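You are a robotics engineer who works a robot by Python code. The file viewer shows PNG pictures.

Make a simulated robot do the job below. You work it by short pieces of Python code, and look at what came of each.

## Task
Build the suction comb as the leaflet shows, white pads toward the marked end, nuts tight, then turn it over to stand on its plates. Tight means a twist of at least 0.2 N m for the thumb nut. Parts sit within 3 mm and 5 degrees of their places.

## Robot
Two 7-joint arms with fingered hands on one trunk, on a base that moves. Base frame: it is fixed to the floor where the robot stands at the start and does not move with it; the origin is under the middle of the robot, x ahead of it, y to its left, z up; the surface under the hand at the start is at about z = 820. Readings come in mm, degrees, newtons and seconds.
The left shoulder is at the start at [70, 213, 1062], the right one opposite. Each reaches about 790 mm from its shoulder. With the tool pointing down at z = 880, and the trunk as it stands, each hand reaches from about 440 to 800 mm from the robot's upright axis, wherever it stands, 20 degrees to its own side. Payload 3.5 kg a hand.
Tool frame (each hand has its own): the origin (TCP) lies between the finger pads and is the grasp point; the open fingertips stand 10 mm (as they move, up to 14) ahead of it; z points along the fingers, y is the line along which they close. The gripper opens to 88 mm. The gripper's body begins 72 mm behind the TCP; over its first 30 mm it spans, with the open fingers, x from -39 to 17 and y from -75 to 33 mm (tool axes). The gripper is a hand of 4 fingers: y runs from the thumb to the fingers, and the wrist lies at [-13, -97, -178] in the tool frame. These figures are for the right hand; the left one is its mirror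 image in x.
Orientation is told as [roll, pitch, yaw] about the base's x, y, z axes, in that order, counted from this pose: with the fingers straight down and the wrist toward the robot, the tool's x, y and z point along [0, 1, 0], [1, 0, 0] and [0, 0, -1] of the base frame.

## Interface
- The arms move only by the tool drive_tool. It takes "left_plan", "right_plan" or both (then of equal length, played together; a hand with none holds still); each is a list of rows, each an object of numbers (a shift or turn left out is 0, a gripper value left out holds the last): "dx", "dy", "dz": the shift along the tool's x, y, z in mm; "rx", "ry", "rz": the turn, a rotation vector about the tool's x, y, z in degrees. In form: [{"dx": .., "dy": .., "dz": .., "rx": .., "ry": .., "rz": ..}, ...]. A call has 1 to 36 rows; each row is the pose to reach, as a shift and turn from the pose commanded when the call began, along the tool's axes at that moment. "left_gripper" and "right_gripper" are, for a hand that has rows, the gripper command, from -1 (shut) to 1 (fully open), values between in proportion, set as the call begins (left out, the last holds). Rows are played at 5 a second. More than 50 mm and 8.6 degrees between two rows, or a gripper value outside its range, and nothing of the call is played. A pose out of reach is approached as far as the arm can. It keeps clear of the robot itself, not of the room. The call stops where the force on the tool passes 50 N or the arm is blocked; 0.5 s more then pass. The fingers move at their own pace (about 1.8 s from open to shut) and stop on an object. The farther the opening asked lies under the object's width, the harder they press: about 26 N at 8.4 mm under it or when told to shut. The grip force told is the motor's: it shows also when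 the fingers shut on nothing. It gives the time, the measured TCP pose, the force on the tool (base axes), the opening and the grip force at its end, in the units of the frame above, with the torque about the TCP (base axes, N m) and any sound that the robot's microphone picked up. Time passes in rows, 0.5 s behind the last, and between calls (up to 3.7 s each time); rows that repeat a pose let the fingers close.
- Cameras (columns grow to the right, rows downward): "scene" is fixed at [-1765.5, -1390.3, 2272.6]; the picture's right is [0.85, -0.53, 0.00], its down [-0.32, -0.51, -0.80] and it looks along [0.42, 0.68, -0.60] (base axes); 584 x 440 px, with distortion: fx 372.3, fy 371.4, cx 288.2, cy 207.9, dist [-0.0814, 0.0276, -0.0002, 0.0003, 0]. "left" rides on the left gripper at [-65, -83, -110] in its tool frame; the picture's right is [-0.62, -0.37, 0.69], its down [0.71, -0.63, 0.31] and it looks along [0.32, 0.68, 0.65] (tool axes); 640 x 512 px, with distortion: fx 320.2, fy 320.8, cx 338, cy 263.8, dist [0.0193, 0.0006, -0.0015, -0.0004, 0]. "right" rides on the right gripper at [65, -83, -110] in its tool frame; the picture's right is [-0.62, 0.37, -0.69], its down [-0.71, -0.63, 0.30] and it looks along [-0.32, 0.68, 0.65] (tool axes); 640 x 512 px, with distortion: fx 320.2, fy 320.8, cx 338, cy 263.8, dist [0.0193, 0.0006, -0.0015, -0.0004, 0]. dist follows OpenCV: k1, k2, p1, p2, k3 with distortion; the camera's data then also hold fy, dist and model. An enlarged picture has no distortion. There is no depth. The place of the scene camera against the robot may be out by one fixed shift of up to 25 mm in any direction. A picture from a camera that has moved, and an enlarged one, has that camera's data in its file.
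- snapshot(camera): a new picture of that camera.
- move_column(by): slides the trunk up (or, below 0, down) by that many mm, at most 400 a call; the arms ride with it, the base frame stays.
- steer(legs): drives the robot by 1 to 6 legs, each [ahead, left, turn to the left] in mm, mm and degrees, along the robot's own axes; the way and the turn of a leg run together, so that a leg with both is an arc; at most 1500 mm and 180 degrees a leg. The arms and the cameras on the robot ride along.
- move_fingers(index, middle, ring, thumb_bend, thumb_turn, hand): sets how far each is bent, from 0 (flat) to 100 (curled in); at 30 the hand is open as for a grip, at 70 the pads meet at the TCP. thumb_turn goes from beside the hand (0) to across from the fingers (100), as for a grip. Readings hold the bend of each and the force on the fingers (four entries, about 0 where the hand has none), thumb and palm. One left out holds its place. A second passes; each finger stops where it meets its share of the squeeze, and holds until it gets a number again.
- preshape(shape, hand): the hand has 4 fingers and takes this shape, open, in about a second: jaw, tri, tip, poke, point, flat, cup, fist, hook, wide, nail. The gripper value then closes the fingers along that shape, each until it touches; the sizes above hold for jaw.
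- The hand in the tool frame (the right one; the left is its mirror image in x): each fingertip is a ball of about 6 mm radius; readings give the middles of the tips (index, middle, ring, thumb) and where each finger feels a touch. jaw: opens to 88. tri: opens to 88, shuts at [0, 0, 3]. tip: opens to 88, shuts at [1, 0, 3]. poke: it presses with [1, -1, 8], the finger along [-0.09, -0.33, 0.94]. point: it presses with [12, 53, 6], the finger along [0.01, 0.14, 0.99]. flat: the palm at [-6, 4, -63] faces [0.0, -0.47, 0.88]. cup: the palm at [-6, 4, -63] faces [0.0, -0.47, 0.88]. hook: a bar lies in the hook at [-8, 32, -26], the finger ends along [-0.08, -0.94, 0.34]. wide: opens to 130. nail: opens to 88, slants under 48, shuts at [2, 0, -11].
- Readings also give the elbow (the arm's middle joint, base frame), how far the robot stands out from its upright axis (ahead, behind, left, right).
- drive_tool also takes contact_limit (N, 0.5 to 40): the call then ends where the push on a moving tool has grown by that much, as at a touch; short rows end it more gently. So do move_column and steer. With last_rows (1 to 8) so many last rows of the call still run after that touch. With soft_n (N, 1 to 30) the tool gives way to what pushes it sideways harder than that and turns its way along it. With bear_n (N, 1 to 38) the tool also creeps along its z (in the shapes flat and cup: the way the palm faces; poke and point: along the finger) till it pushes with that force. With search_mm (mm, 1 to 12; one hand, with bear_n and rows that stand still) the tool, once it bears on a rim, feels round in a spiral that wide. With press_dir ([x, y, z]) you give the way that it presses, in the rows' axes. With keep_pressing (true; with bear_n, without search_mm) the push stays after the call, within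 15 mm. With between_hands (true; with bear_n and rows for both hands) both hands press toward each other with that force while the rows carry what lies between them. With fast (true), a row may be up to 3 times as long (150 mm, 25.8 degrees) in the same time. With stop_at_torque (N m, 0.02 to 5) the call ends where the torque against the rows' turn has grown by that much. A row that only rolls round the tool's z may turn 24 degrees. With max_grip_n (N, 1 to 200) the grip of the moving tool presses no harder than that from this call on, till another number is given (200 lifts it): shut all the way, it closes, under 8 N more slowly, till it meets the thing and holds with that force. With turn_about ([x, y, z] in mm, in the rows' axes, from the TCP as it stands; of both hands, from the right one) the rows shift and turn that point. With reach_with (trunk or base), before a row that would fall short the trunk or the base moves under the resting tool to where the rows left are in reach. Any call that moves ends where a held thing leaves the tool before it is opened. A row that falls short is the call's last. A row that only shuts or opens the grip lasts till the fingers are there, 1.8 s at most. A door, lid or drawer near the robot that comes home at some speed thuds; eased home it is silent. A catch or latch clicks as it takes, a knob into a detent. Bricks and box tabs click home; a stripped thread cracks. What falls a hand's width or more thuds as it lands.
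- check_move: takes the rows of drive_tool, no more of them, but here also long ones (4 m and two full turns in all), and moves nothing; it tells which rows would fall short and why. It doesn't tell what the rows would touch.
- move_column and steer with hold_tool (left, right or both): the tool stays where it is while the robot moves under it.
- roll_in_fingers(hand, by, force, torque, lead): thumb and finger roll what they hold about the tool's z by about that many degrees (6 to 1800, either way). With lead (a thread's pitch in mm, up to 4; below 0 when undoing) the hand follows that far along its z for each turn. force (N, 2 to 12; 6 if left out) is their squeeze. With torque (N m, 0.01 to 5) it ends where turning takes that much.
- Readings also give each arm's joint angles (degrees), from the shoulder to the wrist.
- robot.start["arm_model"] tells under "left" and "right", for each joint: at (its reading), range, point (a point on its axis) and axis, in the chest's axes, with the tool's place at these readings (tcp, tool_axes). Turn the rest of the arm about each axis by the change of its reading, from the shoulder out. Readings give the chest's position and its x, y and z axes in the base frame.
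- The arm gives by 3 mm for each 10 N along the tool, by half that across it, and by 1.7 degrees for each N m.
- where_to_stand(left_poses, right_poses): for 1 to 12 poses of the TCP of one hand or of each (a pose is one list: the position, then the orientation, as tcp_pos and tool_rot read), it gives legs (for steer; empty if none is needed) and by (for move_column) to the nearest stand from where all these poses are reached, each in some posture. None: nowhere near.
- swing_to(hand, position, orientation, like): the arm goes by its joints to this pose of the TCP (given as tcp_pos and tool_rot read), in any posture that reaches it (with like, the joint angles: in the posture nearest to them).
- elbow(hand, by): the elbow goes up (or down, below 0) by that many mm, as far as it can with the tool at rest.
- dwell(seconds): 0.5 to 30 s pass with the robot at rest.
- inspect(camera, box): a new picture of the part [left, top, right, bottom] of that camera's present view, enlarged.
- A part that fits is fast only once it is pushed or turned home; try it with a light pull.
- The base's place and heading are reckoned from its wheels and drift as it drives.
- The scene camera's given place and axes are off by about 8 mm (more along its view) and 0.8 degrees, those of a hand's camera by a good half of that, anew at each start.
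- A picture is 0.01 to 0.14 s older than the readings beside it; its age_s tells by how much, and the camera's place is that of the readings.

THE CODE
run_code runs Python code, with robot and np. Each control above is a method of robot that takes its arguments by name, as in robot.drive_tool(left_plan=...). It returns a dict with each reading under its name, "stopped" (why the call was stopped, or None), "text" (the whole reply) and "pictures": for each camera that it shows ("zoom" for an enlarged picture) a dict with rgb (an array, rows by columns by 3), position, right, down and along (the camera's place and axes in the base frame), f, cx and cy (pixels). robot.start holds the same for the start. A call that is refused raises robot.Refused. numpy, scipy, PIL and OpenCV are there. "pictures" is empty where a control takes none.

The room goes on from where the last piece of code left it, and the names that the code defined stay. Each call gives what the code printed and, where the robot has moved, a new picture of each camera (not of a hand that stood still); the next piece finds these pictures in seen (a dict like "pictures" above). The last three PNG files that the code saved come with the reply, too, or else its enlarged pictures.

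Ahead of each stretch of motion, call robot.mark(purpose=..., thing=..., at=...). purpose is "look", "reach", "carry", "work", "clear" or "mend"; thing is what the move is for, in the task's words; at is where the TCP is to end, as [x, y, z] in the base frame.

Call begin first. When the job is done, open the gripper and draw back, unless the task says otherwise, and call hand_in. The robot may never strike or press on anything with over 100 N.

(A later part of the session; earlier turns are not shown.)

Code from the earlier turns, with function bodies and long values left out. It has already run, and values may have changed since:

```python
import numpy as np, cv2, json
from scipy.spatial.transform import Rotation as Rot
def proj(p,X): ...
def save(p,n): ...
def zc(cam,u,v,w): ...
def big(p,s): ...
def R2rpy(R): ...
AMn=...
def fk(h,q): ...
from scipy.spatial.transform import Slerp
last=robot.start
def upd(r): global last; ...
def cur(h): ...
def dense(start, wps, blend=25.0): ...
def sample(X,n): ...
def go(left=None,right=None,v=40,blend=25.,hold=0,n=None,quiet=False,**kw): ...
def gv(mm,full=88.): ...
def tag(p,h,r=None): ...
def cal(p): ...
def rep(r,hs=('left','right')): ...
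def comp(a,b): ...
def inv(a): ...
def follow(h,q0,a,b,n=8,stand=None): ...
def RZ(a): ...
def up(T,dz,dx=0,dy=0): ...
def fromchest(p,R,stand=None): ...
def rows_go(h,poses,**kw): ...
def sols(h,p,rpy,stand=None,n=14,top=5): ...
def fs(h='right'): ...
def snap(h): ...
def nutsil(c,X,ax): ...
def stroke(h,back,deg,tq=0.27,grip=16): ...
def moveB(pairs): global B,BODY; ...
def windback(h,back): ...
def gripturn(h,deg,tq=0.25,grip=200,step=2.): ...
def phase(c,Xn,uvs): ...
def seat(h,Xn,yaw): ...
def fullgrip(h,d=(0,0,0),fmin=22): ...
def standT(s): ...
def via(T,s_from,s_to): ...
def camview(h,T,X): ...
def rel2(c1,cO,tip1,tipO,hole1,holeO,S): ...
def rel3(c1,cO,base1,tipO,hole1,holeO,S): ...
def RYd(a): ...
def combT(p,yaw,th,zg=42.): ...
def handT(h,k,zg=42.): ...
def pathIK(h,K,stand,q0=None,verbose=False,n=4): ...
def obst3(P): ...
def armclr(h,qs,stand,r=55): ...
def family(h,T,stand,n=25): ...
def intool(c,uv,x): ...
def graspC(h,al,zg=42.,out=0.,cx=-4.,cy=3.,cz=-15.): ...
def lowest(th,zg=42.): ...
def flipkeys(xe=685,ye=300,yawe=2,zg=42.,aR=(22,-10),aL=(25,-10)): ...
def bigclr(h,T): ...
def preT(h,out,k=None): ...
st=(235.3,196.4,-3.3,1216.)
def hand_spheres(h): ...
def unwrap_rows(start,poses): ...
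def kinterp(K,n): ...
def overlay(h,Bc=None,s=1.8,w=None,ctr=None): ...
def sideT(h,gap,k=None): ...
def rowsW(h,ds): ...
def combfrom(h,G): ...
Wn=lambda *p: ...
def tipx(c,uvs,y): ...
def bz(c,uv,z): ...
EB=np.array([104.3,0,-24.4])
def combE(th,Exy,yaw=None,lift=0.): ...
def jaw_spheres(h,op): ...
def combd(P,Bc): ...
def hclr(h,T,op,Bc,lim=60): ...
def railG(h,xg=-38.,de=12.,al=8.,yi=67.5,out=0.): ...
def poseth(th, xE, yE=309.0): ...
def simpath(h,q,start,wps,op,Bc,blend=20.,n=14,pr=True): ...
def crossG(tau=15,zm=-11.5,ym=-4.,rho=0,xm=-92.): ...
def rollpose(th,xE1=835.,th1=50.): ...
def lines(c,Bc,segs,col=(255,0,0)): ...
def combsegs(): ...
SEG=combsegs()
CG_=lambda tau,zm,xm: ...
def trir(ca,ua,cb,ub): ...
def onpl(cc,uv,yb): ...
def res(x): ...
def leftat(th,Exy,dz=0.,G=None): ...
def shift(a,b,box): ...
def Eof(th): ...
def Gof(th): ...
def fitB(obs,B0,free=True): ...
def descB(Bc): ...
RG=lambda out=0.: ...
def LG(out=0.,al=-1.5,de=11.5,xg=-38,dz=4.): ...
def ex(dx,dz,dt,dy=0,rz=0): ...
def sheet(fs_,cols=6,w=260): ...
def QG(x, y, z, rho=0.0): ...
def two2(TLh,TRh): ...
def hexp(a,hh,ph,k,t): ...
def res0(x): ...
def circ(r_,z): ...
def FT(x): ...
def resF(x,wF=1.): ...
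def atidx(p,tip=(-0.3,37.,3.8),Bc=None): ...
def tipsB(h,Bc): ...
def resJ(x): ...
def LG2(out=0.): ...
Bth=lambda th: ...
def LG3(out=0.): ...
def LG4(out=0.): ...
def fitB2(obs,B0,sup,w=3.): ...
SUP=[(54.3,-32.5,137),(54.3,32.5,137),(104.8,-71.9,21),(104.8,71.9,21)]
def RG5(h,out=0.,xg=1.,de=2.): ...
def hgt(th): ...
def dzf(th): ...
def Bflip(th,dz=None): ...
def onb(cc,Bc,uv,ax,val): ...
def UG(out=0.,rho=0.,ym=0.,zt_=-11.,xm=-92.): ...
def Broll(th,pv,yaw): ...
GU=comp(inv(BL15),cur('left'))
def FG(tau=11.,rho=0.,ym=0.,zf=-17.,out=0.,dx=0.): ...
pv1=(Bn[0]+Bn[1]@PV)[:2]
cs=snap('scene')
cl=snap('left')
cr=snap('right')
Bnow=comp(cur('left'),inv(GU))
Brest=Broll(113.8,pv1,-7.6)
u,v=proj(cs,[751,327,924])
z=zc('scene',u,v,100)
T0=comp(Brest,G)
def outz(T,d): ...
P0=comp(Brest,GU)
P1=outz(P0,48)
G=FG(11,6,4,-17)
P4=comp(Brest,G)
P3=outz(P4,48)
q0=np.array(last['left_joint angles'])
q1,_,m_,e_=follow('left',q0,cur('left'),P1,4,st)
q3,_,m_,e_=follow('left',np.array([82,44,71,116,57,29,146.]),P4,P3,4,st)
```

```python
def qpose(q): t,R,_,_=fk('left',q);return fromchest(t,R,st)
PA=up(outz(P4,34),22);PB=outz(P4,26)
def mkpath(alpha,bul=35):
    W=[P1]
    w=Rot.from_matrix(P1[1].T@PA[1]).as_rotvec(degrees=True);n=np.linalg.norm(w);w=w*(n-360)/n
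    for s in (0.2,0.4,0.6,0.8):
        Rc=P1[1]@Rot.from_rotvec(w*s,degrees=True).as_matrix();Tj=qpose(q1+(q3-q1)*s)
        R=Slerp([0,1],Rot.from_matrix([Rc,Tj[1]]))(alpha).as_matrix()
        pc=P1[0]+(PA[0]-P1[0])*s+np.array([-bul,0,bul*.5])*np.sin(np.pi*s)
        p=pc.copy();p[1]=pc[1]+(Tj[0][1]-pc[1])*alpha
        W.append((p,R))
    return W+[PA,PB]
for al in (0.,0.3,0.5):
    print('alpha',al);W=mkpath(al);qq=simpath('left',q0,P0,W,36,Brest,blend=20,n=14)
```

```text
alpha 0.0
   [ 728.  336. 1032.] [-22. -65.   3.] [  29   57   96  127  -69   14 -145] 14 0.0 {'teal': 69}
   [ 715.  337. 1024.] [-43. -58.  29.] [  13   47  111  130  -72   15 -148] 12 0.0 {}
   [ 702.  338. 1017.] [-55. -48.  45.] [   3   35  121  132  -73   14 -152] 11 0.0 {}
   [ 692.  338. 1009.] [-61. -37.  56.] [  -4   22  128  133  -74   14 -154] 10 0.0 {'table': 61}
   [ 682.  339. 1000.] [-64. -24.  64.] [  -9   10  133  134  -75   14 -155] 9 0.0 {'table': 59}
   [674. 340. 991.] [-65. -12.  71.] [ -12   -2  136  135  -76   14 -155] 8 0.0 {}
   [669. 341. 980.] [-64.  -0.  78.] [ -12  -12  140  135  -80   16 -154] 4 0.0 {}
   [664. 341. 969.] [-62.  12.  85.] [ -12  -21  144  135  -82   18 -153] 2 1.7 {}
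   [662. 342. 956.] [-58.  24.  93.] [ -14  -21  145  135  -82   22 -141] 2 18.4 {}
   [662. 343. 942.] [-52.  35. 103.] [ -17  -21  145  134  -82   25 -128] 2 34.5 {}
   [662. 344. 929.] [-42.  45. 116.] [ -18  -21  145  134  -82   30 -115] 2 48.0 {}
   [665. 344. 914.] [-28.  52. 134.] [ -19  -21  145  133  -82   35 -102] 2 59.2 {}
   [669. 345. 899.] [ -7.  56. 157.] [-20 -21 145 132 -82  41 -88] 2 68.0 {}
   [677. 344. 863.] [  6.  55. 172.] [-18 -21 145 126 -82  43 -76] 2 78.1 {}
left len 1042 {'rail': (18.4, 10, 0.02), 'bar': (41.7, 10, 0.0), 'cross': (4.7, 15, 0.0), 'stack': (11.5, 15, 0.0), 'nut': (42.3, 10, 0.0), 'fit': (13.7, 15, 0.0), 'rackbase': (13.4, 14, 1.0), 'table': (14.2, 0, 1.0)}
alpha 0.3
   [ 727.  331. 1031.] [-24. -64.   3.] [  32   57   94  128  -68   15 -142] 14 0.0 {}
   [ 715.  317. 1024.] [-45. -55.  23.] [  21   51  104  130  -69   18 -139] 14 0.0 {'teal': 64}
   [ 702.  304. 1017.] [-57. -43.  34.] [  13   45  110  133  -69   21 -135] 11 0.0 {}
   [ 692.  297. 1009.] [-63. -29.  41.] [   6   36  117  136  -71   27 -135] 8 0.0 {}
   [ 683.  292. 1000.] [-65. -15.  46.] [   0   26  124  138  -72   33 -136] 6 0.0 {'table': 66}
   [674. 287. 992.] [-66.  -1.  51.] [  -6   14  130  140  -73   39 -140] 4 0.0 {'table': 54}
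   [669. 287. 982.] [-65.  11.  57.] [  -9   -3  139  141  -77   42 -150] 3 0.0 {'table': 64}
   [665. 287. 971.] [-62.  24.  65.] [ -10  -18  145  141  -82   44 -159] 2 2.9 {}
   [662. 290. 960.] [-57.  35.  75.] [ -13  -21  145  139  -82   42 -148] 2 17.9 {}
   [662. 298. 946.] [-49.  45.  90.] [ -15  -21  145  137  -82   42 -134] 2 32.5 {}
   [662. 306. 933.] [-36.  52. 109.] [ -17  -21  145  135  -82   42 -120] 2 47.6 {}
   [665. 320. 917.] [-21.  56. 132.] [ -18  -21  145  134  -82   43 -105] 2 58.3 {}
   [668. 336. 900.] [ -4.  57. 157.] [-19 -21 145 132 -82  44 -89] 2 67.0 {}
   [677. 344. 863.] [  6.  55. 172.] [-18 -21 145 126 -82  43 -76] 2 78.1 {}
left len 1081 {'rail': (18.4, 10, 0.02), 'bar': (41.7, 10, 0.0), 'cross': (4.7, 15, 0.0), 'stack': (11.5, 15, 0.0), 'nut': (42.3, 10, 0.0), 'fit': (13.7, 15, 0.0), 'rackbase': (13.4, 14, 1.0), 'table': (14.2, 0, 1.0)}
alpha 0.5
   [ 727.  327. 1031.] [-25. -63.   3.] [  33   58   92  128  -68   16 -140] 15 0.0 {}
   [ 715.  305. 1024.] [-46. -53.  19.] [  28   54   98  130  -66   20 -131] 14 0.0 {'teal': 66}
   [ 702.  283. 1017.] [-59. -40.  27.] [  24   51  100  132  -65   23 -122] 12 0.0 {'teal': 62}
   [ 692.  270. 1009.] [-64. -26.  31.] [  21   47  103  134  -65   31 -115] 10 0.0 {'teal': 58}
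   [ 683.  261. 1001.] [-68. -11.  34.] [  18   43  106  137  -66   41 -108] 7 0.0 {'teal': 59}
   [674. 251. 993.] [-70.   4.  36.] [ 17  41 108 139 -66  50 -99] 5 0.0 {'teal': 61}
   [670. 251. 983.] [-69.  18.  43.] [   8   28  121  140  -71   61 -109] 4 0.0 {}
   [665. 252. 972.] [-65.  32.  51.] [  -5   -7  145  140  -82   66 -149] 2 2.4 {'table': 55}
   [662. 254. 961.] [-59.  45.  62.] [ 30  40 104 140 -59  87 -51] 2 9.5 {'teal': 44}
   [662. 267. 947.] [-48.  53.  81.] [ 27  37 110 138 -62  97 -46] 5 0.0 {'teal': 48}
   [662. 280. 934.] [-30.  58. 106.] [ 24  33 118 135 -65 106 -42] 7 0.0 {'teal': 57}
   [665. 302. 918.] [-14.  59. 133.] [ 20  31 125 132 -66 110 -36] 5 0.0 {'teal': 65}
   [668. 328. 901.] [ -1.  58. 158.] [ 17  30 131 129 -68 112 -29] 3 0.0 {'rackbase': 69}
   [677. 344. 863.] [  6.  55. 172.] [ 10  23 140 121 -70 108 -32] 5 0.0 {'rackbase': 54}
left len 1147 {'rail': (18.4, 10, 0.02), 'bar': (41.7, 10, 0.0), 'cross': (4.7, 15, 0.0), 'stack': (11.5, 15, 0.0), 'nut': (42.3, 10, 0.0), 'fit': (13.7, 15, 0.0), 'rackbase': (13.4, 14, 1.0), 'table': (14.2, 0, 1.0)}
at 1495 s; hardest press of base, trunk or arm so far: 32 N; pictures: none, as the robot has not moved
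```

```python
def mkpath2(aR,ap,bul=20):
    W=[P1]
    w=Rot.from_matrix(P1[1].T@PA[1]).as_rotvec(degrees=True);n=np.linalg.norm(w);w=w*(n-360)/n
    for s in (0.15,0.3,0.45,0.6,0.75,0.88):
        Rc=P1[1]@Rot.from_rotvec(w*s,degrees=True).as_matrix();Tj=qpose(q1+(q3-q1)*s)
        R=Slerp([0,1],Rot.from_matrix([Rc,Tj[1]]))(aR).as_matrix()
        pc=P1[0]+(PA[0]-P1[0])*s+np.array([-bul,0,bul*.5])*np.sin(np.pi*s)
        p=pc.copy();p[1]=pc[1]+(Tj[0][1]-pc[1])*ap
        W.append((p,R))
    return W+[PA,PB]
for aR,ap in ((1,0.75),(1,0.5),(0.85,0.7)):
    print('alpha',aR,ap);W=mkpath2(aR,ap);qq=simpath('left',q0,P0,W,36,Brest,blend=20,n=16)
    X=dense(cur('left'),[P0]+W,20);ps=sample(X,36)
    print(robot.check_move(left_plan=unwrap_rows(cur('left'),ps))['text'])
```

```text
alpha 1 0.75
   [ 729.  323. 1031.] [-24. -63.  -1.] [  39   60   87  127  -65   15 -135] 16 0.0 {}
   [ 722.  296. 1024.] [-44. -53.   7.] [  43   61   85  126  -57   15 -115] 17 0.0 {}
   [ 715.  269. 1018.] [-58. -43.  10.] [ 49  60  80 124 -51  13 -95] 19 0.0 {}
   [ 708.  250. 1010.] [-67. -29.   8.] [ 56  60  75 123 -44  14 -75] 20 0.0 {}
   [ 701.  232. 1003.] [-74. -15.   5.] [ 62  59  70 121 -37  12 -55] 22 0.0 {}
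   [695. 218. 995.] [-80.  -0.   2.] [ 67  58  67 120 -31  11 -36] 23 0.0 {}
   [689. 209. 986.] [-84.  16.   0.] [ 73  57  64 119 -23  11 -16] 24 0.0 {}
   [684. 203. 977.] [-88.  32.  -2.] [ 77  56  61 119 -15   9   3] 25 0.0 {}
   [680. 205. 966.] [-89.  48.   2.] [ 82  55  60 120  -6  11  22] 24 0.0 {}
   [676. 208. 956.] [-87.  64.   8.] [ 86  54  59 121   3  10  42] 23 0.0 {}
   [674. 223. 945.] [-67.  75.  37.] [ 90  54  58 124  12  14  62] 20 0.0 {}
   [672. 238. 933.] [ -9.  77. 103.] [ 94  53  59 125  23  14  82] 19 0.0 {}
   [671. 264. 921.] [ 11.  70. 136.] [ 96  52  60 127  33  18 102] 17 0.0 {}
   [671. 291. 909.] [ 15.  62. 153.] [ 97  50  61 127  43  20 123] 17 0.0 {}
   [671. 324. 897.] [ 10.  58. 165.] [ 96  47  61 128  51  25 143] 16 0.0 {}
   [677. 344. 863.] [  6.  55. 172.] [ 89  45  64 123  56  29 152] 18 0.0 {}
left len 1409 {'rail': (-6.1, 12, 0.37), 'bar': (18.3, 12, 0.37), 'cross': (4.0, 12, 0.27), 'stack': (11.5, 15, 0.0), 'nut': (32.0, 12, 0.32), 'fit': (13.7, 15, 0.0), 'rackbase': (13.8, 14, 1.0), 'table': (15.1, 0, 1.0)}
every row is in reach
left fingertips at the last pose, as now bent (base frame): [[675.0, 348.0, 855.0], [670.0, 334.0, 855.0], [666.0, 321.0, 858.0], [693.0, 339.0, 882.0]]
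alpha 1 0.5
   [ 729.  328. 1031.] [-24. -63.  -1.] [  39   61   87  127  -65   15 -134] 16 0.0 {}
   [ 722.  310. 1024.] [-44. -53.   7.] [  43   64   84  126  -57   14 -113] 17 0.0 {}
   [ 715.  292. 1018.] [-58. -43.  10.] [ 50  64  79 124 -51  10 -92] 19 0.0 {}
   [ 708.  279. 1010.] [-67. -29.   8.] [ 57  65  74 123 -43   9 -72] 21 0.0 {}
   [ 701.  267. 1003.] [-74. -15.   5.] [ 63  65  69 121 -36   6 -53] 22 0.0 {}
   [695. 258. 995.] [-80.  -0.   2.] [ 68  65  66 120 -29   4 -34] 24 0.0 {}
   [689. 253. 986.] [-84.  16.   0.] [ 74  64  63 119 -21   4 -16] 24 0.0 {}
   [684. 249. 977.] [-88.  32.  -2.] [ 78  63  60 119 -14   2   2] 25 0.0 {}
   [680. 250. 966.] [-89.  48.   2.] [ 83  63  59 121  -5   4  20] 23 0.0 {}
   [676. 253. 956.] [-87.  64.   8.] [ 87  62  58 121   4   3  38] 23 0.0 {}
   [674. 263. 945.] [-67.  75.  37.] [ 91  62  57 124  14   8  57] 20 0.0 {}
   [672. 273. 933.] [ -9.  77. 103.] [ 95  60  58 125  24   9  77] 19 0.0 {}
   [671. 291. 921.] [ 11.  70. 136.] [ 96  58  59 127  33  15  97] 17 0.0 {}
   [671. 309. 909.] [ 15.  62. 153.] [ 98  53  60 128  42  18 119] 16 0.0 {}
   [671. 331. 897.] [ 10.  58. 165.] [ 97  49  61 128  51  25 142] 16 0.0 {}
   [677. 344. 863.] [  6.  55. 172.] [ 89  44  64 123  55  29 152] 18 0.0 {}
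left len 1409 {'rail': (-1.2, 12, 0.39), 'bar': (26.5, 11, 0.37), 'cross': (4.7, 15, 0.0), 'stack': (11.5, 15, 0.0), 'nut': (42.3, 10, 0.0), 'fit': (13.7, 15, 0.0), 'rackbase': (13.8, 14, 1.0), 'table': (15.1, 0, 1.0)}
every row is in reach
left fingertips at the last pose, as now bent (base frame): [[675.0, 348.0, 855.0], [670.0, 334.0, 855.0], [666.0, 321.0, 858.0], [693.0, 339.0, 882.0]]
alpha 0.85 0.7
   [ 729.  325. 1031.] [-24. -63.  -0.] [  37   59   89  127  -66   15 -137] 15 0.0 {}
   [ 722.  298. 1024.] [-44. -54.  10.] [  39   59   88  127  -60   17 -120] 17 0.0 {}
   [ 714.  272. 1017.] [-58. -43.  14.] [  43   59   84  126  -55   17 -102] 17 0.0 {}
   [ 708.  254. 1010.] [-65. -30.  14.] [ 49  59  80 126 -50  20 -85] 18 0.0 {}
   [ 701.  237. 1002.] [-72. -16.  13.] [ 55  58  75 126 -43  22 -65] 18 0.0 {}
   [695. 225. 994.] [-76.  -1.  12.] [ 62  58  70 126 -36  25 -46] 18 0.0 {}
   [689. 218. 985.] [-79.  14.  12.] [ 69  58  66 127 -26  28 -24] 17 0.0 {}
   [684. 212. 977.] [-81.  29.  12.] [ 75  57  63 127 -16  28  -2] 17 0.0 {}
   [680. 214. 967.] [-80.  44.  18.] [ 82  56  61 128  -4  30  21] 16 0.0 {}
   [676. 216. 957.] [-75.  58.  27.] [ 87  54  60 128   9  28  45] 16 0.0 {}
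   [674. 229. 946.] [-58.  68.  51.] [ 91  52  60 129  20  28  68] 15 0.0 {}
   [672. 243. 935.] [-24.  72.  93.] [ 95  50  61 129  31  25  90] 15 0.0 {}
   [671. 267. 922.] [ -2.  68. 127.] [ 96  49  61 129  39  25 109] 15 0.0 {}
   [671. 293. 910.] [  8.  61. 149.] [ 98  47  61 128  47  23 128] 15 0.0 {}
   [671. 324. 898.] [  7.  57. 163.] [ 97  45  61 128  53  26 146] 16 0.0 {}
   [677. 344. 863.] [  6.  55. 172.] [ 89  44  64 123  55  29 152] 18 0.0 {}
left len 1322 {'rail': (1.2, 11, 0.34), 'bar': (25.6, 11, 0.34), 'cross': (4.7, 15, 0.0), 'stack': (11.5, 15, 0.0), 'nut': (37.9, 11, 0.29), 'fit': (13.7, 15, 0.0), 'rackbase': (13.8, 14, 1.0), 'table': (15.1, 0, 1.0)}
every row is in reach
left fingertips at the last pose, as now bent (base frame): [[675.0, 348.0, 855.0], [670.0, 334.0, 855.0], [666.0, 321.0, 858.0], [693.0, 339.0, 882.0]]
at 1495 s; hardest press of base, trunk or arm so far: 32 N; pictures: scene
```

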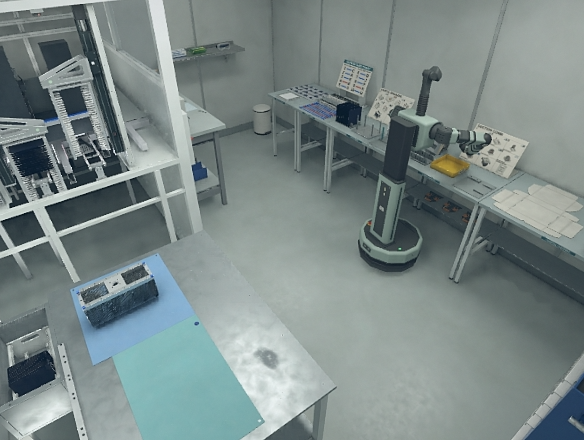

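```python
robot.mark(purpose='carry',thing='suction comb',at=[777,320,1015])
T=cur('left')
r=rows_go('left',[up(T,-4,1),up(T,-9,2),up(T,-13,3),up(T,-13,3)])
fs('left')
```

```text
t 1495.7 stopped: None 
  left [775.6, 320.1, 1019.3] [-12.4, -66.6, -7.6] F [1.1, -0.7, 2.2] T [0.12, -0.08, 0.0] op 15.8 gf 19.6 q [55, 51, 70, 115, -76, 19, -135]
  >> ['hardest press of base, trunk or arm so far: 32 N']
  t 1495.7 [65.0, 65.0, 64.0, 60.0, 100.0] [[-3.8, 11.9, 2.8], [9.3, 13.0, 1.7], [22.5, 12.7, 0.3], [1.5, -19.8, 3.0]] 15.8 19.6 [11.3, 4.8, 5.5, 0.0, 18.4, 0.0]
at 1496 s; hardest press of base, trunk or arm so far: 32 N; pictures: scene, left
```

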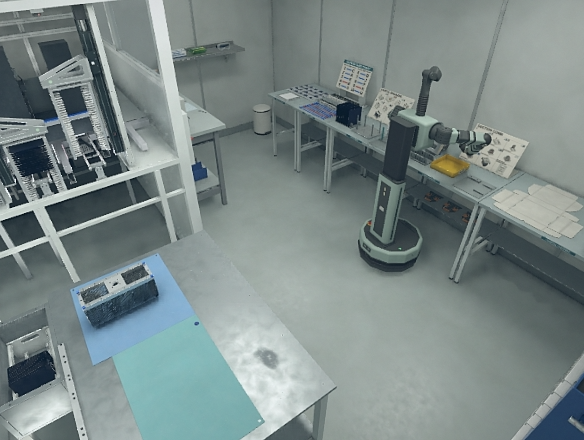

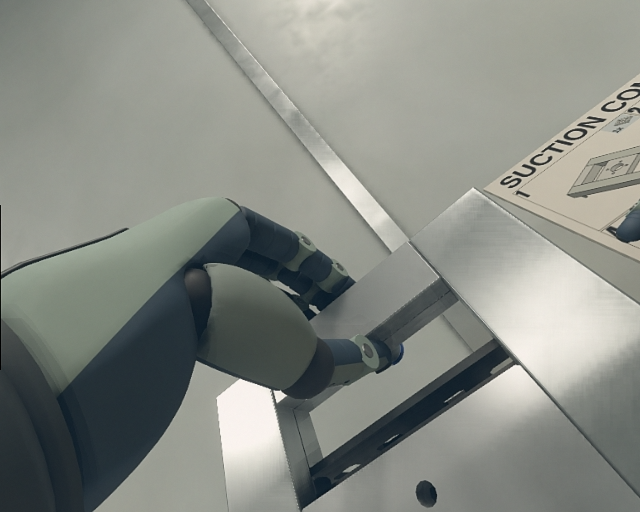

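```python
robot.mark(purpose='clear',thing='suction comb',at=outz(cur('left'),50)[0].round().tolist())
rows=[dict(dz=0,dy=-2),dict(dz=0,dy=-2.5),dict(dz=0,dy=-2.5),dict(dz=-6,dy=-2.5),dict(dz=-20,dy=-2.5),dict(dz=-38,dy=-2),dict(dz=-50,dy=-2)]
r=upd(robot.drive_tool(left_plan=rows,left_gripper=gv(39)));rep(r,['left']);fs('left')
cr=snap('right');save(lines(big(cr,1.5),Brest,SEG),'r.png')
cl=snap('left');save(lines(big(cl,1.5),Brest,SEG),'l.png')
```

```text
t 1497.5 stopped: None 
  left [733.8, 335.4, 1031.1] [-12.3, -66.1, -7.7] F [-0.7, 0.3, -0.5] T [-0.01, 0.02, 0.01] op 39.5 gf 0.0 q [43, 59, 80, 127, -73, 14, -144]
  >> ['hardest press of base, trunk or arm so far: 32 N']
  t 1497.5 [52.0, 52.0, 52.0, 52.0, 100.0] [[-5.5, 26.1, 4.4], [8.7, 26.1, 3.5], [22.3, 25.6, 0.1], [-0.5, -26.3, 2.6]] 39.5 0.0 [0.0, 0.0, 0.0, 0.0, 0.0, 0.0]
at 1497 s; hardest press of base, trunk or arm so far: 32 N; pictures: scene, left, r.png, l.png
```

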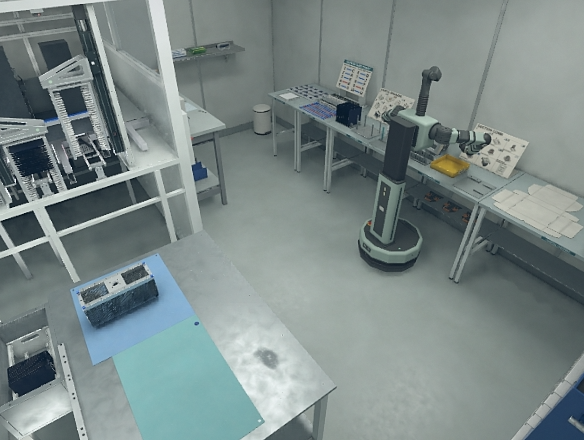

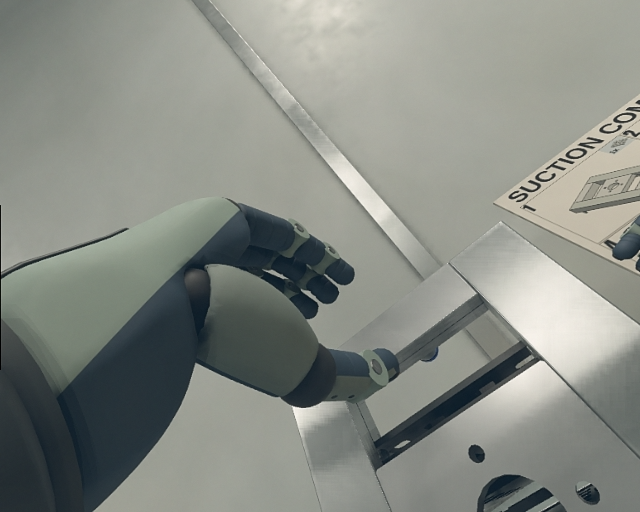

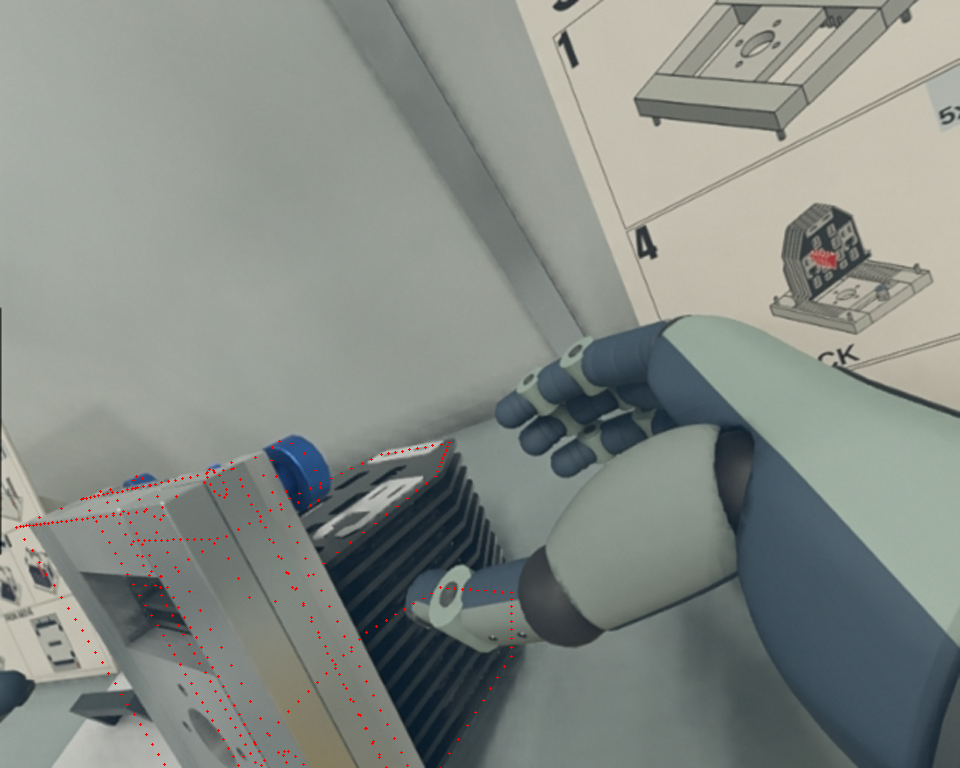

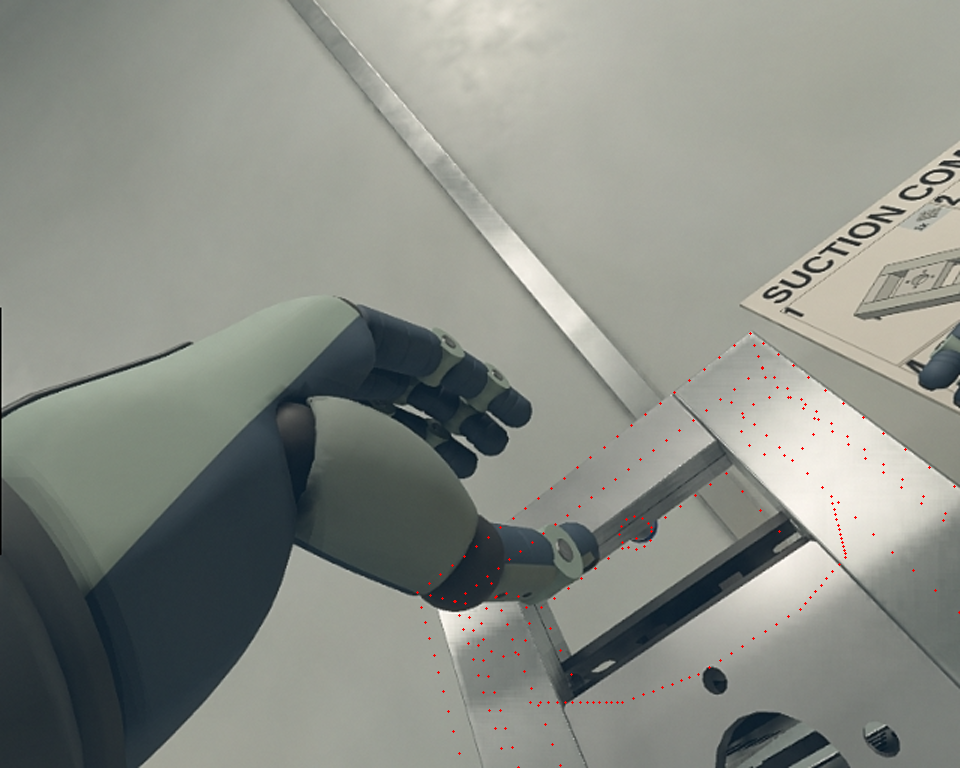

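```python
q0=np.array(last['left_joint angles']);P1=cur('left');q1=q0.copy()
PA=up(outz(P4,36),20);PB=outz(P4,28)
W=mkpath2(1,0.7,62)[1:]
qq=simpath('left',q0,P1,W,36,Brest,blend=20,n=14)
X=dense(cur('left'),W,20);print(len(X));ps=sample(X,36)
rows=unwrap_rows(cur('left'),ps)
print(robot.check_move(left_plan=rows)['text'])
prev=cur('left');mx=0
for p in ps: mx=max(mx,np.degrees(Rot.from_matrix(prev[1].T@p[1]).magnitude()));prev=p
print(mx)
# distance to right hand
Sp,Sr=jaw_spheres('right',55);PR=cur('right')[0]+Sp@cur('right')[1].T
Sl,Slr=jaw_spheres('left',36)
print(min((np.linalg.norm((p[0]+Sl@p[1].T)[:,None]-PR[None],axis=2)-Slr[:,None]-Sr[None]).min() for p in ps))
```

```text
[ 718.  307. 1028.] [-38. -57.   5.] [  40   62   86  128  -60   15 -124] 16 0.0 {}
   [ 701.  279. 1025.] [-55. -45.   9.] [  46   63   82  128  -53   13 -103] 15 0.0 {}
   [ 686.  258. 1021.] [-65. -31.   8.] [ 53  64  76 129 -46  14 -82] 15 0.0 {}
   [ 671.  240. 1016.] [-73. -15.   5.] [ 60  64  71 129 -38  14 -61] 15 0.0 {}
   [ 659.  227. 1009.] [-79.   1.   2.] [ 67  64  66 129 -30  14 -40] 15 0.0 {}
   [ 649.  218. 1002.] [-84.  18.   0.] [ 73  63  63 130 -21  14 -18] 14 0.0 {}
   [642. 215. 992.] [-87.  36.   0.] [ 79  63  60 130 -12  15   4] 14 0.0 {}
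   [638. 218. 981.] [-87.  53.   5.] [ 85  62  58 132  -1  16  27] 12 0.0 {}
   [637. 226. 968.] [-79.  69.  20.] [ 90  61  57 132  10  17  50] 12 0.0 {}
   [640. 242. 953.] [-37.  78.  71.] [ 95  58  58 133  21  19  74] 11 0.0 {}
   [645. 264. 936.] [  6.  72. 126.] [ 98  56  58 133  31  20  97] 11 0.0 {}
   [653. 291. 919.] [ 14.  63. 149.] [ 99  52  59 132  41  21 120] 11 0.0 {}
   [662. 323. 901.] [ 10.  58. 163.] [ 98  48  59 130  50  25 142] 12 0.0 {}
   [675. 344. 864.] [  6.  55. 172.] [ 90  44  63 123  55  29 153] 17 0.0 {}
left len 1351 {'rail': (25.3, 10, 0.16), 'cross': (14.9, 0, 1.0), 'rackbase': (12.8, 14, 1.0), 'table': (15.3, 0, 1.0), 'stack': (31.7, 15, 1.0), 'fit': (37.6, 15, 1.0)}
1351
every row is in reach
left fingertips at the last pose, as now bent (base frame): [[665.0, 351.0, 840.0], [661.0, 337.0, 841.0], [655.0, 324.0, 843.0], [691.0, 342.0, 884.0]]
7.645246926111685
74.59001549046333
at 1497 s; hardest press of base, trunk or arm so far: 32 N; pictures: scene
```

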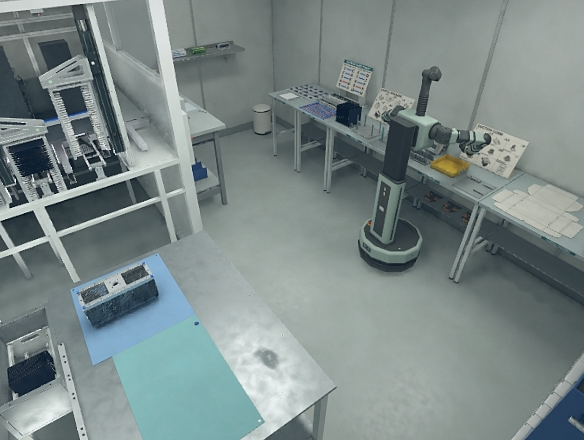

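```python
W2=W[:-1]
X=dense(cur('left'),W2,20);ps=sample(X,35)
rows=unwrap_rows(cur('left'),ps)
robot.mark(purpose='reach',thing='suction comb',at=P4[0].round().tolist())
r=upd(robot.drive_tool(left_plan=rows,left_gripper=gv(35)));rep(r,['left']);fs('left');print(r['left_elbow'],r['chest position'])
cl=snap('left');save(lines(big(cl,1.5),Brest,SEG),'l.png')
```

```text
t 1504.8 stopped: None 
  left [668.6, 346.2, 888.3] [5.9, 55.2, 172.3] F [-0.9, -0.4, 0.0] T [0.0, -0.02, -0.01] op 35.0 gf 0.0 q [86, 47, 75, 128, 67, 29, 157]
  >> ['hardest press of base, trunk or arm so far: 32 N']
  t 1504.8 [54.0, 54.0, 54.0, 53.0, 100.0] [[-5.0, 23.1, 2.7], [8.4, 22.8, 3.4], [22.8, 24.2, 0.3], [0.5, -23.8, 1.8]] 35.0 0.0 [0.0, 0.0, 0.0, 0.0, 0.0, 0.1]
[544.4, 590.1, 1190.8] [238.6, 197.8, 1215.9]
at 1505 s; hardest press of base, trunk or arm so far: 32 N; pictures: scene, left, l.png
```

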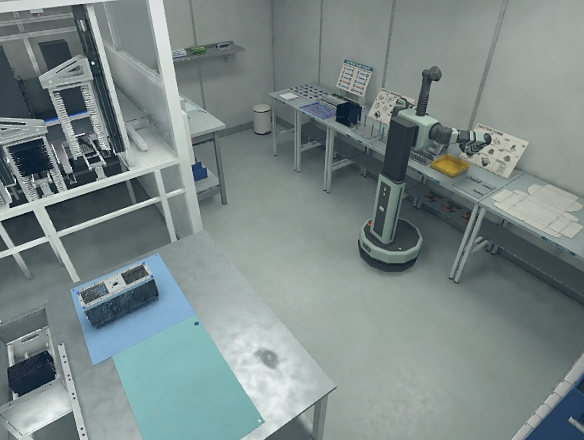

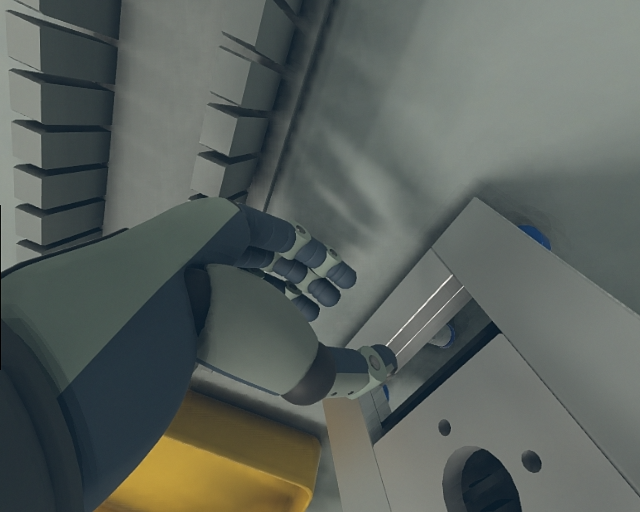

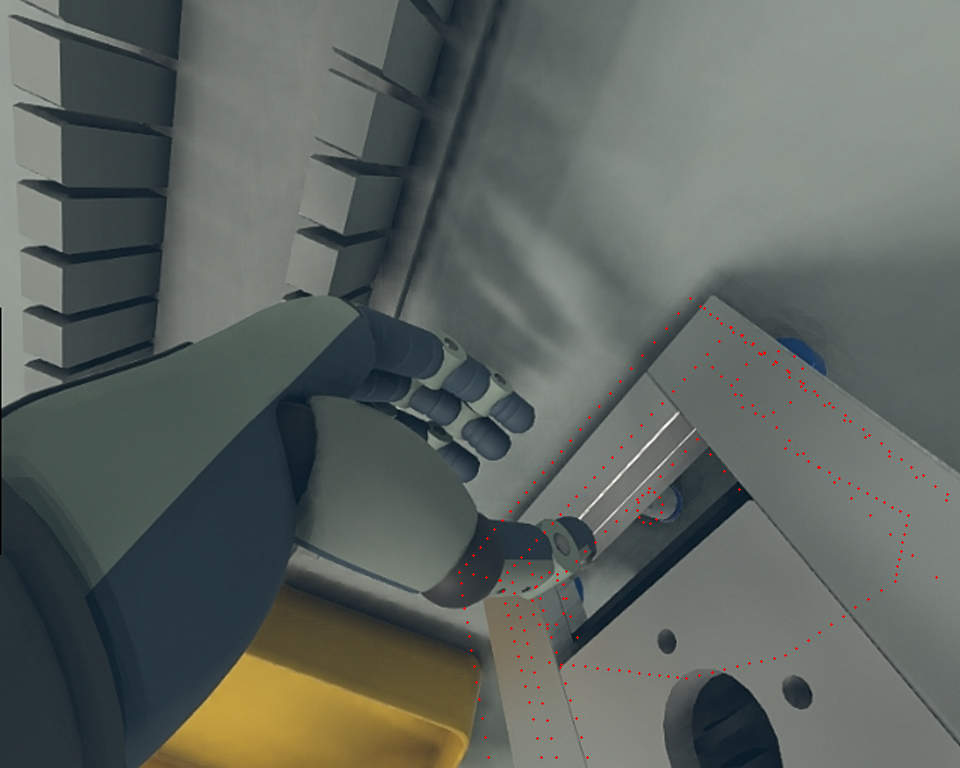

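```python
z1=zc('left',440,320,320);save(z1,'z1.png');print(z1['rgb'].shape)
z2=zc('left',450,410,240);save(z2,'z2.png')
```

```text
(512, 640, 3)
at 1505 s; hardest press of base, trunk or arm so far: 32 N; pictures: z1.png, z2.png
```

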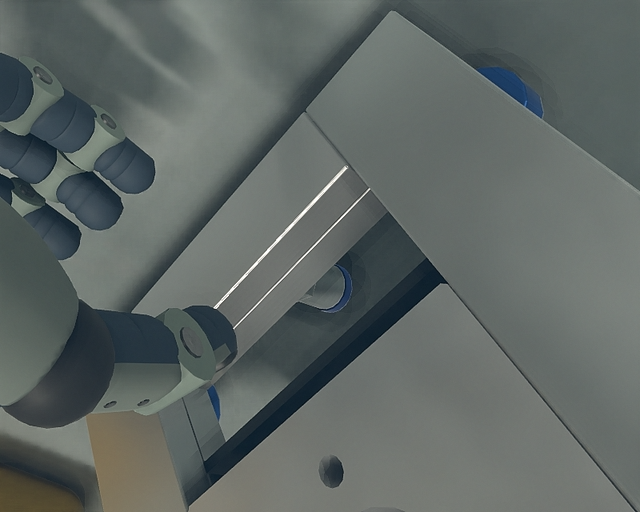

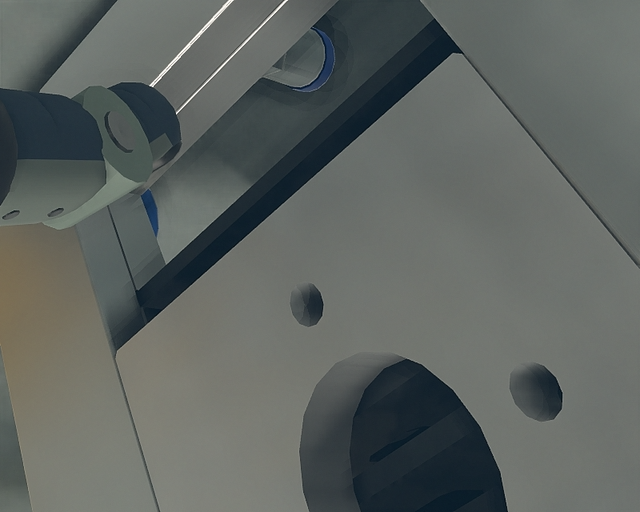

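```python
c1=cal(tag(z1,'left'));c2=cal(tag(z2,'left'))
obs=[(c1,(104.3,80,-24.4),(392,10)),(c1,(104.3,43.5,-24.4),(305,111)),(c1,(79.6,43.5,-24.4),(348,167)),(c1,(41,43.5,-24.4),(446,281)),(c2,(41,-43.5,-24.4),(115,352)),(c2,(41,43.5,-24.4),(461,51))]
Ba=fitB(obs,Brest)
Bb=fitB2(obs,Brest,SUP)
descB(Brest)
for Bx in (Ba,Bb):
    print([(Bx[0]+Bx[1]@np.array(p)).round(1).tolist() for p in SUP])
    print(tipsB('left',Bx))
save(lines(c1,Ba,SEG),'z1.png')
```

```text
res mrad [ 5.3 -2.4 -5.5  4.8 -0.9  0.3  0.3  0.1  1.1 -0.6 -0.6 -1.4]
centre [756.  326.4 924.1] theta 115.3 yaw -9.3 roll -1.7 edge [[676.9, 255.9, 842.7], [702.8, 413.7, 838.0]]
res [ 7.4 -4.9 -2.3  4.8  0.   0.1 -2.7  0.7  2.7  0.6 -3.6 -0.8  0.1 -2.6
  4.3 -1.8  0.6]
centre [754.9 327.  925.9] theta 113.9 yaw -8.3 roll -0.8 edge [[679.3, 256.0, 841.6], [702.4, 414.3, 839.3]]
centre [748.3 327.4 925. ] theta 113.8 yaw -7.6 roll 0.0 edge [[673.9, 256.6, 839.4], [695.1, 415.2, 839.4]]
[[849.5, 275.0, 817.4], [860.0, 339.1, 815.5], [718.4, 256.7, 822.6], [741.7, 398.5, 818.4]]
[[93.8, 11.4, -66.4], [93.5, -2.0, -66.5], [94.4, -16.2, -70.7], [47.3, 5.6, -60.0]]
[[852.2, 278.4, 821.2], [861.6, 342.8, 820.3], [721.3, 257.8, 822.6], [742.1, 400.0, 820.6]]
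[[93.3, 11.9, -66.7], [93.0, -1.5, -67.1], [93.6, -15.5, -71.7], [47.0, 6.3, -59.2]]
at 1505 s; hardest press of base, trunk or arm so far: 32 N; pictures: z1.png
```

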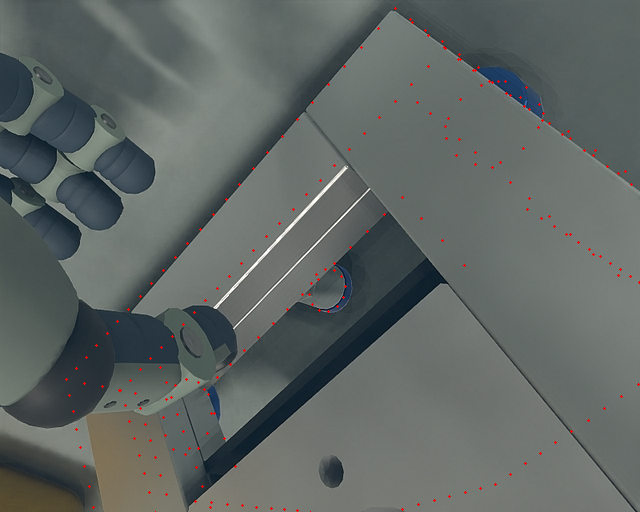

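```python
Bw=(Bb[0],RZ(-8.3)@RYd(113.8));Bw=(Bb[0]+Bb[1]@[104.3,0,-24.4]-Bw[1]@[104.3,0,-24.4],Bw[1]);descB(Bw)
GF=FG(10,6,3,-15,0,-2)
def bsh(G,dx=0,dy=0,dz=0): return (G[0]+[dx,dy,dz],G[1])
P4=comp(Bw,GF);PB=comp(Bw,bsh(GF,dz=-25))
print(P4[0].round(1),PB[0].round(1),R2rpy(P4[1]).round(1))
for d in (-25,-18,-12,-6,0): print(d,hclr('left',comp(Bw,bsh(GF,dz=d)),35,Bw,25))
r=go(left=[PB],v=14,contact_limit=4)
z1=zc('left',440,320,320);save(lines(cal(tag(z1,'left')),Bw,SEG),'z1.png');save(z1,'z2.png');print(tipsB('left',Bw))
```

```text
centre [754.6 325.8 926. ] theta 113.8 yaw -8.3 roll 0.0 edge [[679.3, 256.0, 840.4], [702.4, 414.3, 840.4]]
[706.1 336.2 850. ] [683.4 339.5 860.1] [  6.   56.2 171.7]
-25 {'cross': (10.1, 15), 'table': (11.9, 0), 'rackbase': (17.0, 14)}
-18 {'rail': (22.6, 10), 'cross': (6.3, 0), 'stack': (22.8, 15), 'table': (9.1, 0), 'rackbase': (22.2, 14)}
-12 {'rail': (20.2, 10), 'cross': (3.1, 0), 'stack': (17.4, 15), 'fit': (21.8, 15), 'table': (6.6, 0)}
-6 {'rail': (18.9, 10), 'cross': (2.1, 10), 'stack': (12.4, 15), 'fit': (17.7, 15), 'table': (4.2, 0)}
0 {'rail': (18.8, 10), 'cross': (1.7, 10), 'stack': (8.2, 15), 'fit': (14.5, 15), 'table': (1.8, 0)}
t 1506.5 stopped: None 
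  left [683.8, 339.8, 859.6] [6.2, 56.1, 172.2] F [-0.9, 0.3, 0.4] T [0.0, 0.02, 0.0] op 35.0 gf 0.1 q [80, 46, 75, 121, 61, 33, 149]
  >> ['hardest press of base, trunk or arm so far: 32 N']
[[113.2, 8.2, -40.0], [112.7, -5.2, -40.6], [113.2, -19.2, -45.3], [66.7, 3.0, -33.2]]
at 1507 s; hardest press of base, trunk or arm so far: 32 N; pictures: scene, left, z1.png, z2.png
```

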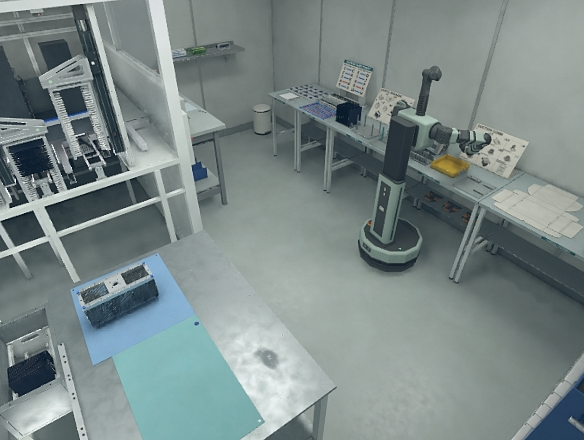

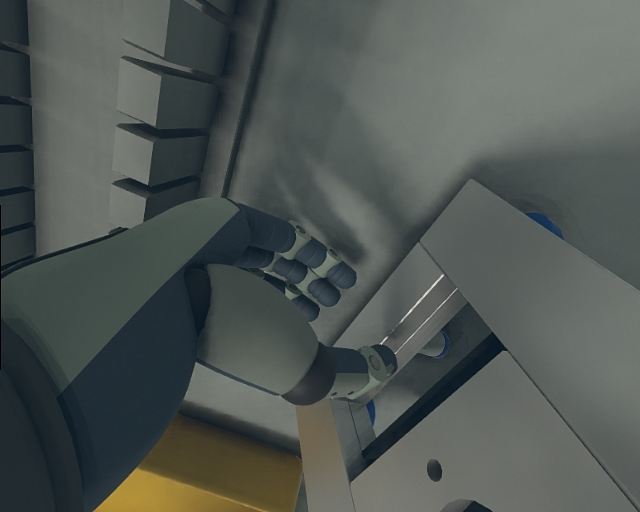

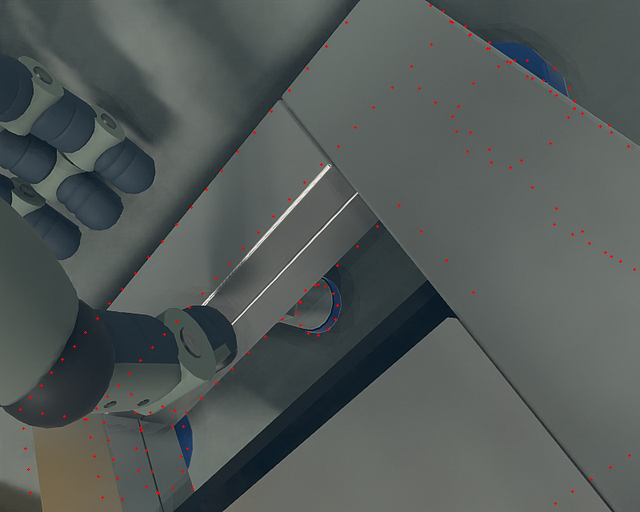

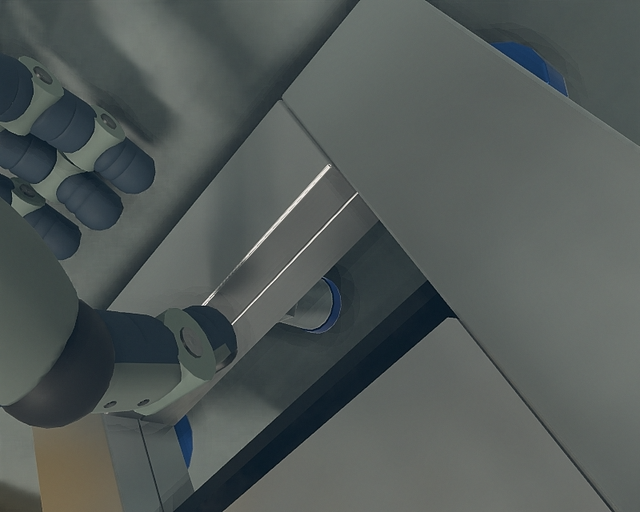

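```python
r=go(left=[P4],v=5,contact_limit=4);fs('left');print(tipsB('left',Bw))
z1=zc('left',400,320,240);save(lines(cal(tag(z1,'left')),Bw,SEG),'z1.png')
```

```text
t 1508.4 stopped: None 
  left [704.4, 336.5, 851.3] [5.6, 56.3, 171.1] F [-1.2, 0.2, 1.7] T [0.0, 0.07, -0.02] op 34.8 gf 0.0 q [80, 44, 75, 116, 59, 31, 144]
  >> ['hardest press of base, trunk or arm so far: 32 N']
  t 1508.4 [54.0, 55.0, 54.0, 53.0, 100.0] [[-5.0, 23.1, 2.7], [8.4, 22.8, 3.4], [22.8, 24.2, 0.3], [0.5, -23.8, 1.8]] 34.8 0.0 [0.0, 2.3, 0.0, 0.0, 0.0, 0.0]
[[112.3, 8.1, -17.5], [112.0, -5.3, -18.2], [112.6, -19.3, -23.0], [65.9, 2.5, -10.9]]
at 1508 s; hardest press of base, trunk or arm so far: 32 N; pictures: scene, left, z1.png
```

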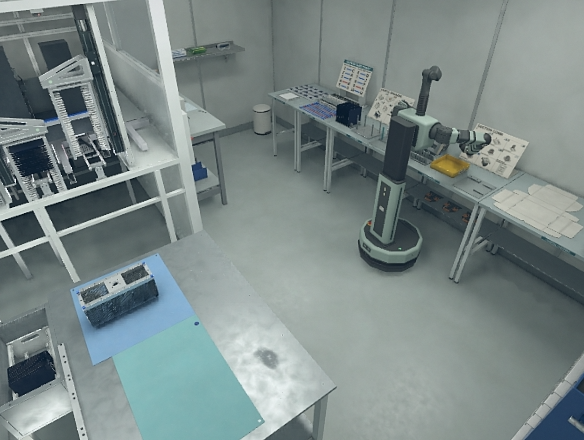

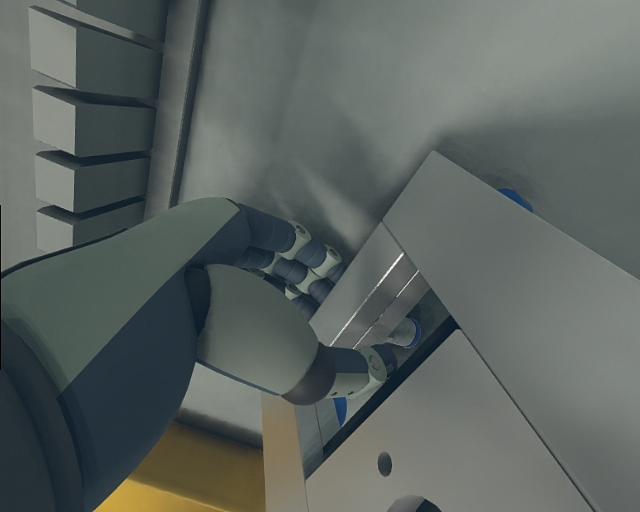

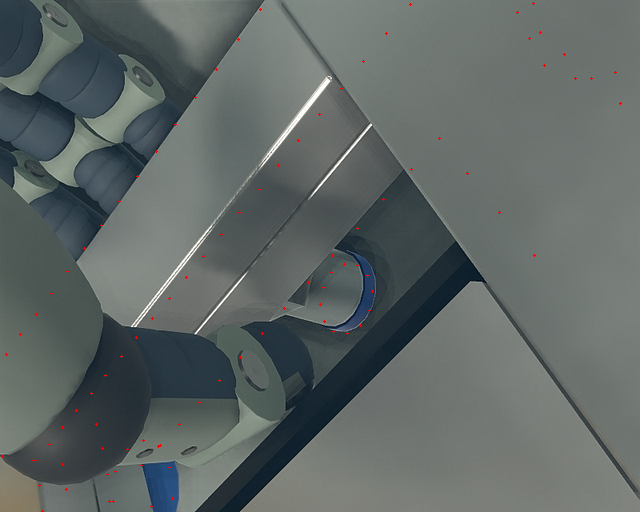

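```python
dr=RZ(-8.3)@np.array([1.,0,0])
T=cur('left');T1=(T[0]+dr*2.2+[0,0,1.3],T[1])
r=rows_go('left',[(T[0]+dr*1+[0,0,1.0],T[1]),T1],contact_limit=4);fs('left');print(tipsB('left',Bw))
```

```text
t 1509.1 stopped: None 
  left [705.8, 336.1, 852.5] [5.6, 56.1, 171.0] F [-2.4, 0.6, 1.2] T [0.02, 0.03, -0.04] op 36.0 gf 0.1 q [80, 44, 75, 115, 59, 30, 144]
  >> ['hardest press of base, trunk or arm so far: 32 N']
  t 1509.1 [54.0, 54.0, 54.0, 53.0, 100.0] [[-4.3, 23.7, 4.1], [9.2, 24.3, 3.1], [22.8, 24.2, 0.3], [0.5, -23.8, 1.8]] 36.0 0.1 [0.3, 2.4, 0.5, 0.1, 0.3, 0.0]
[[111.4, 7.1, -15.5], [111.7, -6.2, -18.1], [110.9, -19.4, -22.2], [64.2, 2.3, -10.0]]
at 1509 s; hardest press of base, trunk or arm so far: 32 N; pictures: scene
```

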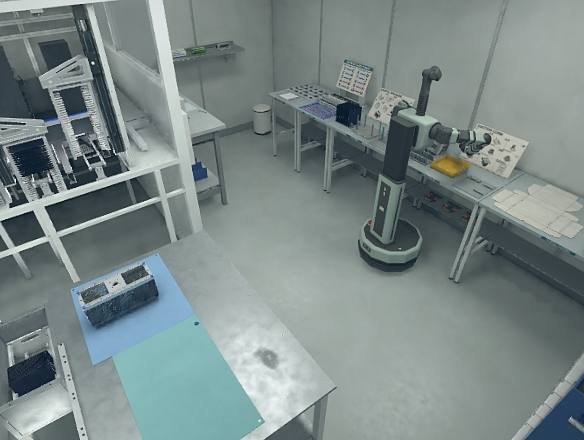

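```python
print(last['left_touch'],last['left_mean force'] if 'left_mean force' in last else None)
g=comp(inv(Bw),cur('left'))
print([ (g[0]+g[1]@np.array(t)).round(1) if t is not None and len(t)==3 else t for t in last['left_touch']])
print([ (cur('left')[0]+cur('left')[1]@np.array(t)).round(1) for t in last['left_fingertips']])
z1=zc('left',330,290,130);save(lines(cal(tag(z1,'left')),Bw,SEG),'z1.png')
```

```text
[[-4.3, 17.2, 2.5], [9.5, 40.9, -2.2], [22.9, 20.4, 0.2], [0.5, -32.6, -1.4]] None
[array([104.8,   7.2, -16. ]), array([127.1,  -5.8, -26.2]), array([107.2, -19.5, -21.7]), array([ 55. ,   2.5, -11.6])]
[array([697. , 341.4, 830.3]), array([692.7, 328.6, 831.1]), array([687.3, 316. , 833.5]), array([720.2, 333.1, 871.3])]
at 1509 s; hardest press of base, trunk or arm so far: 32 N; pictures: z1.png
```

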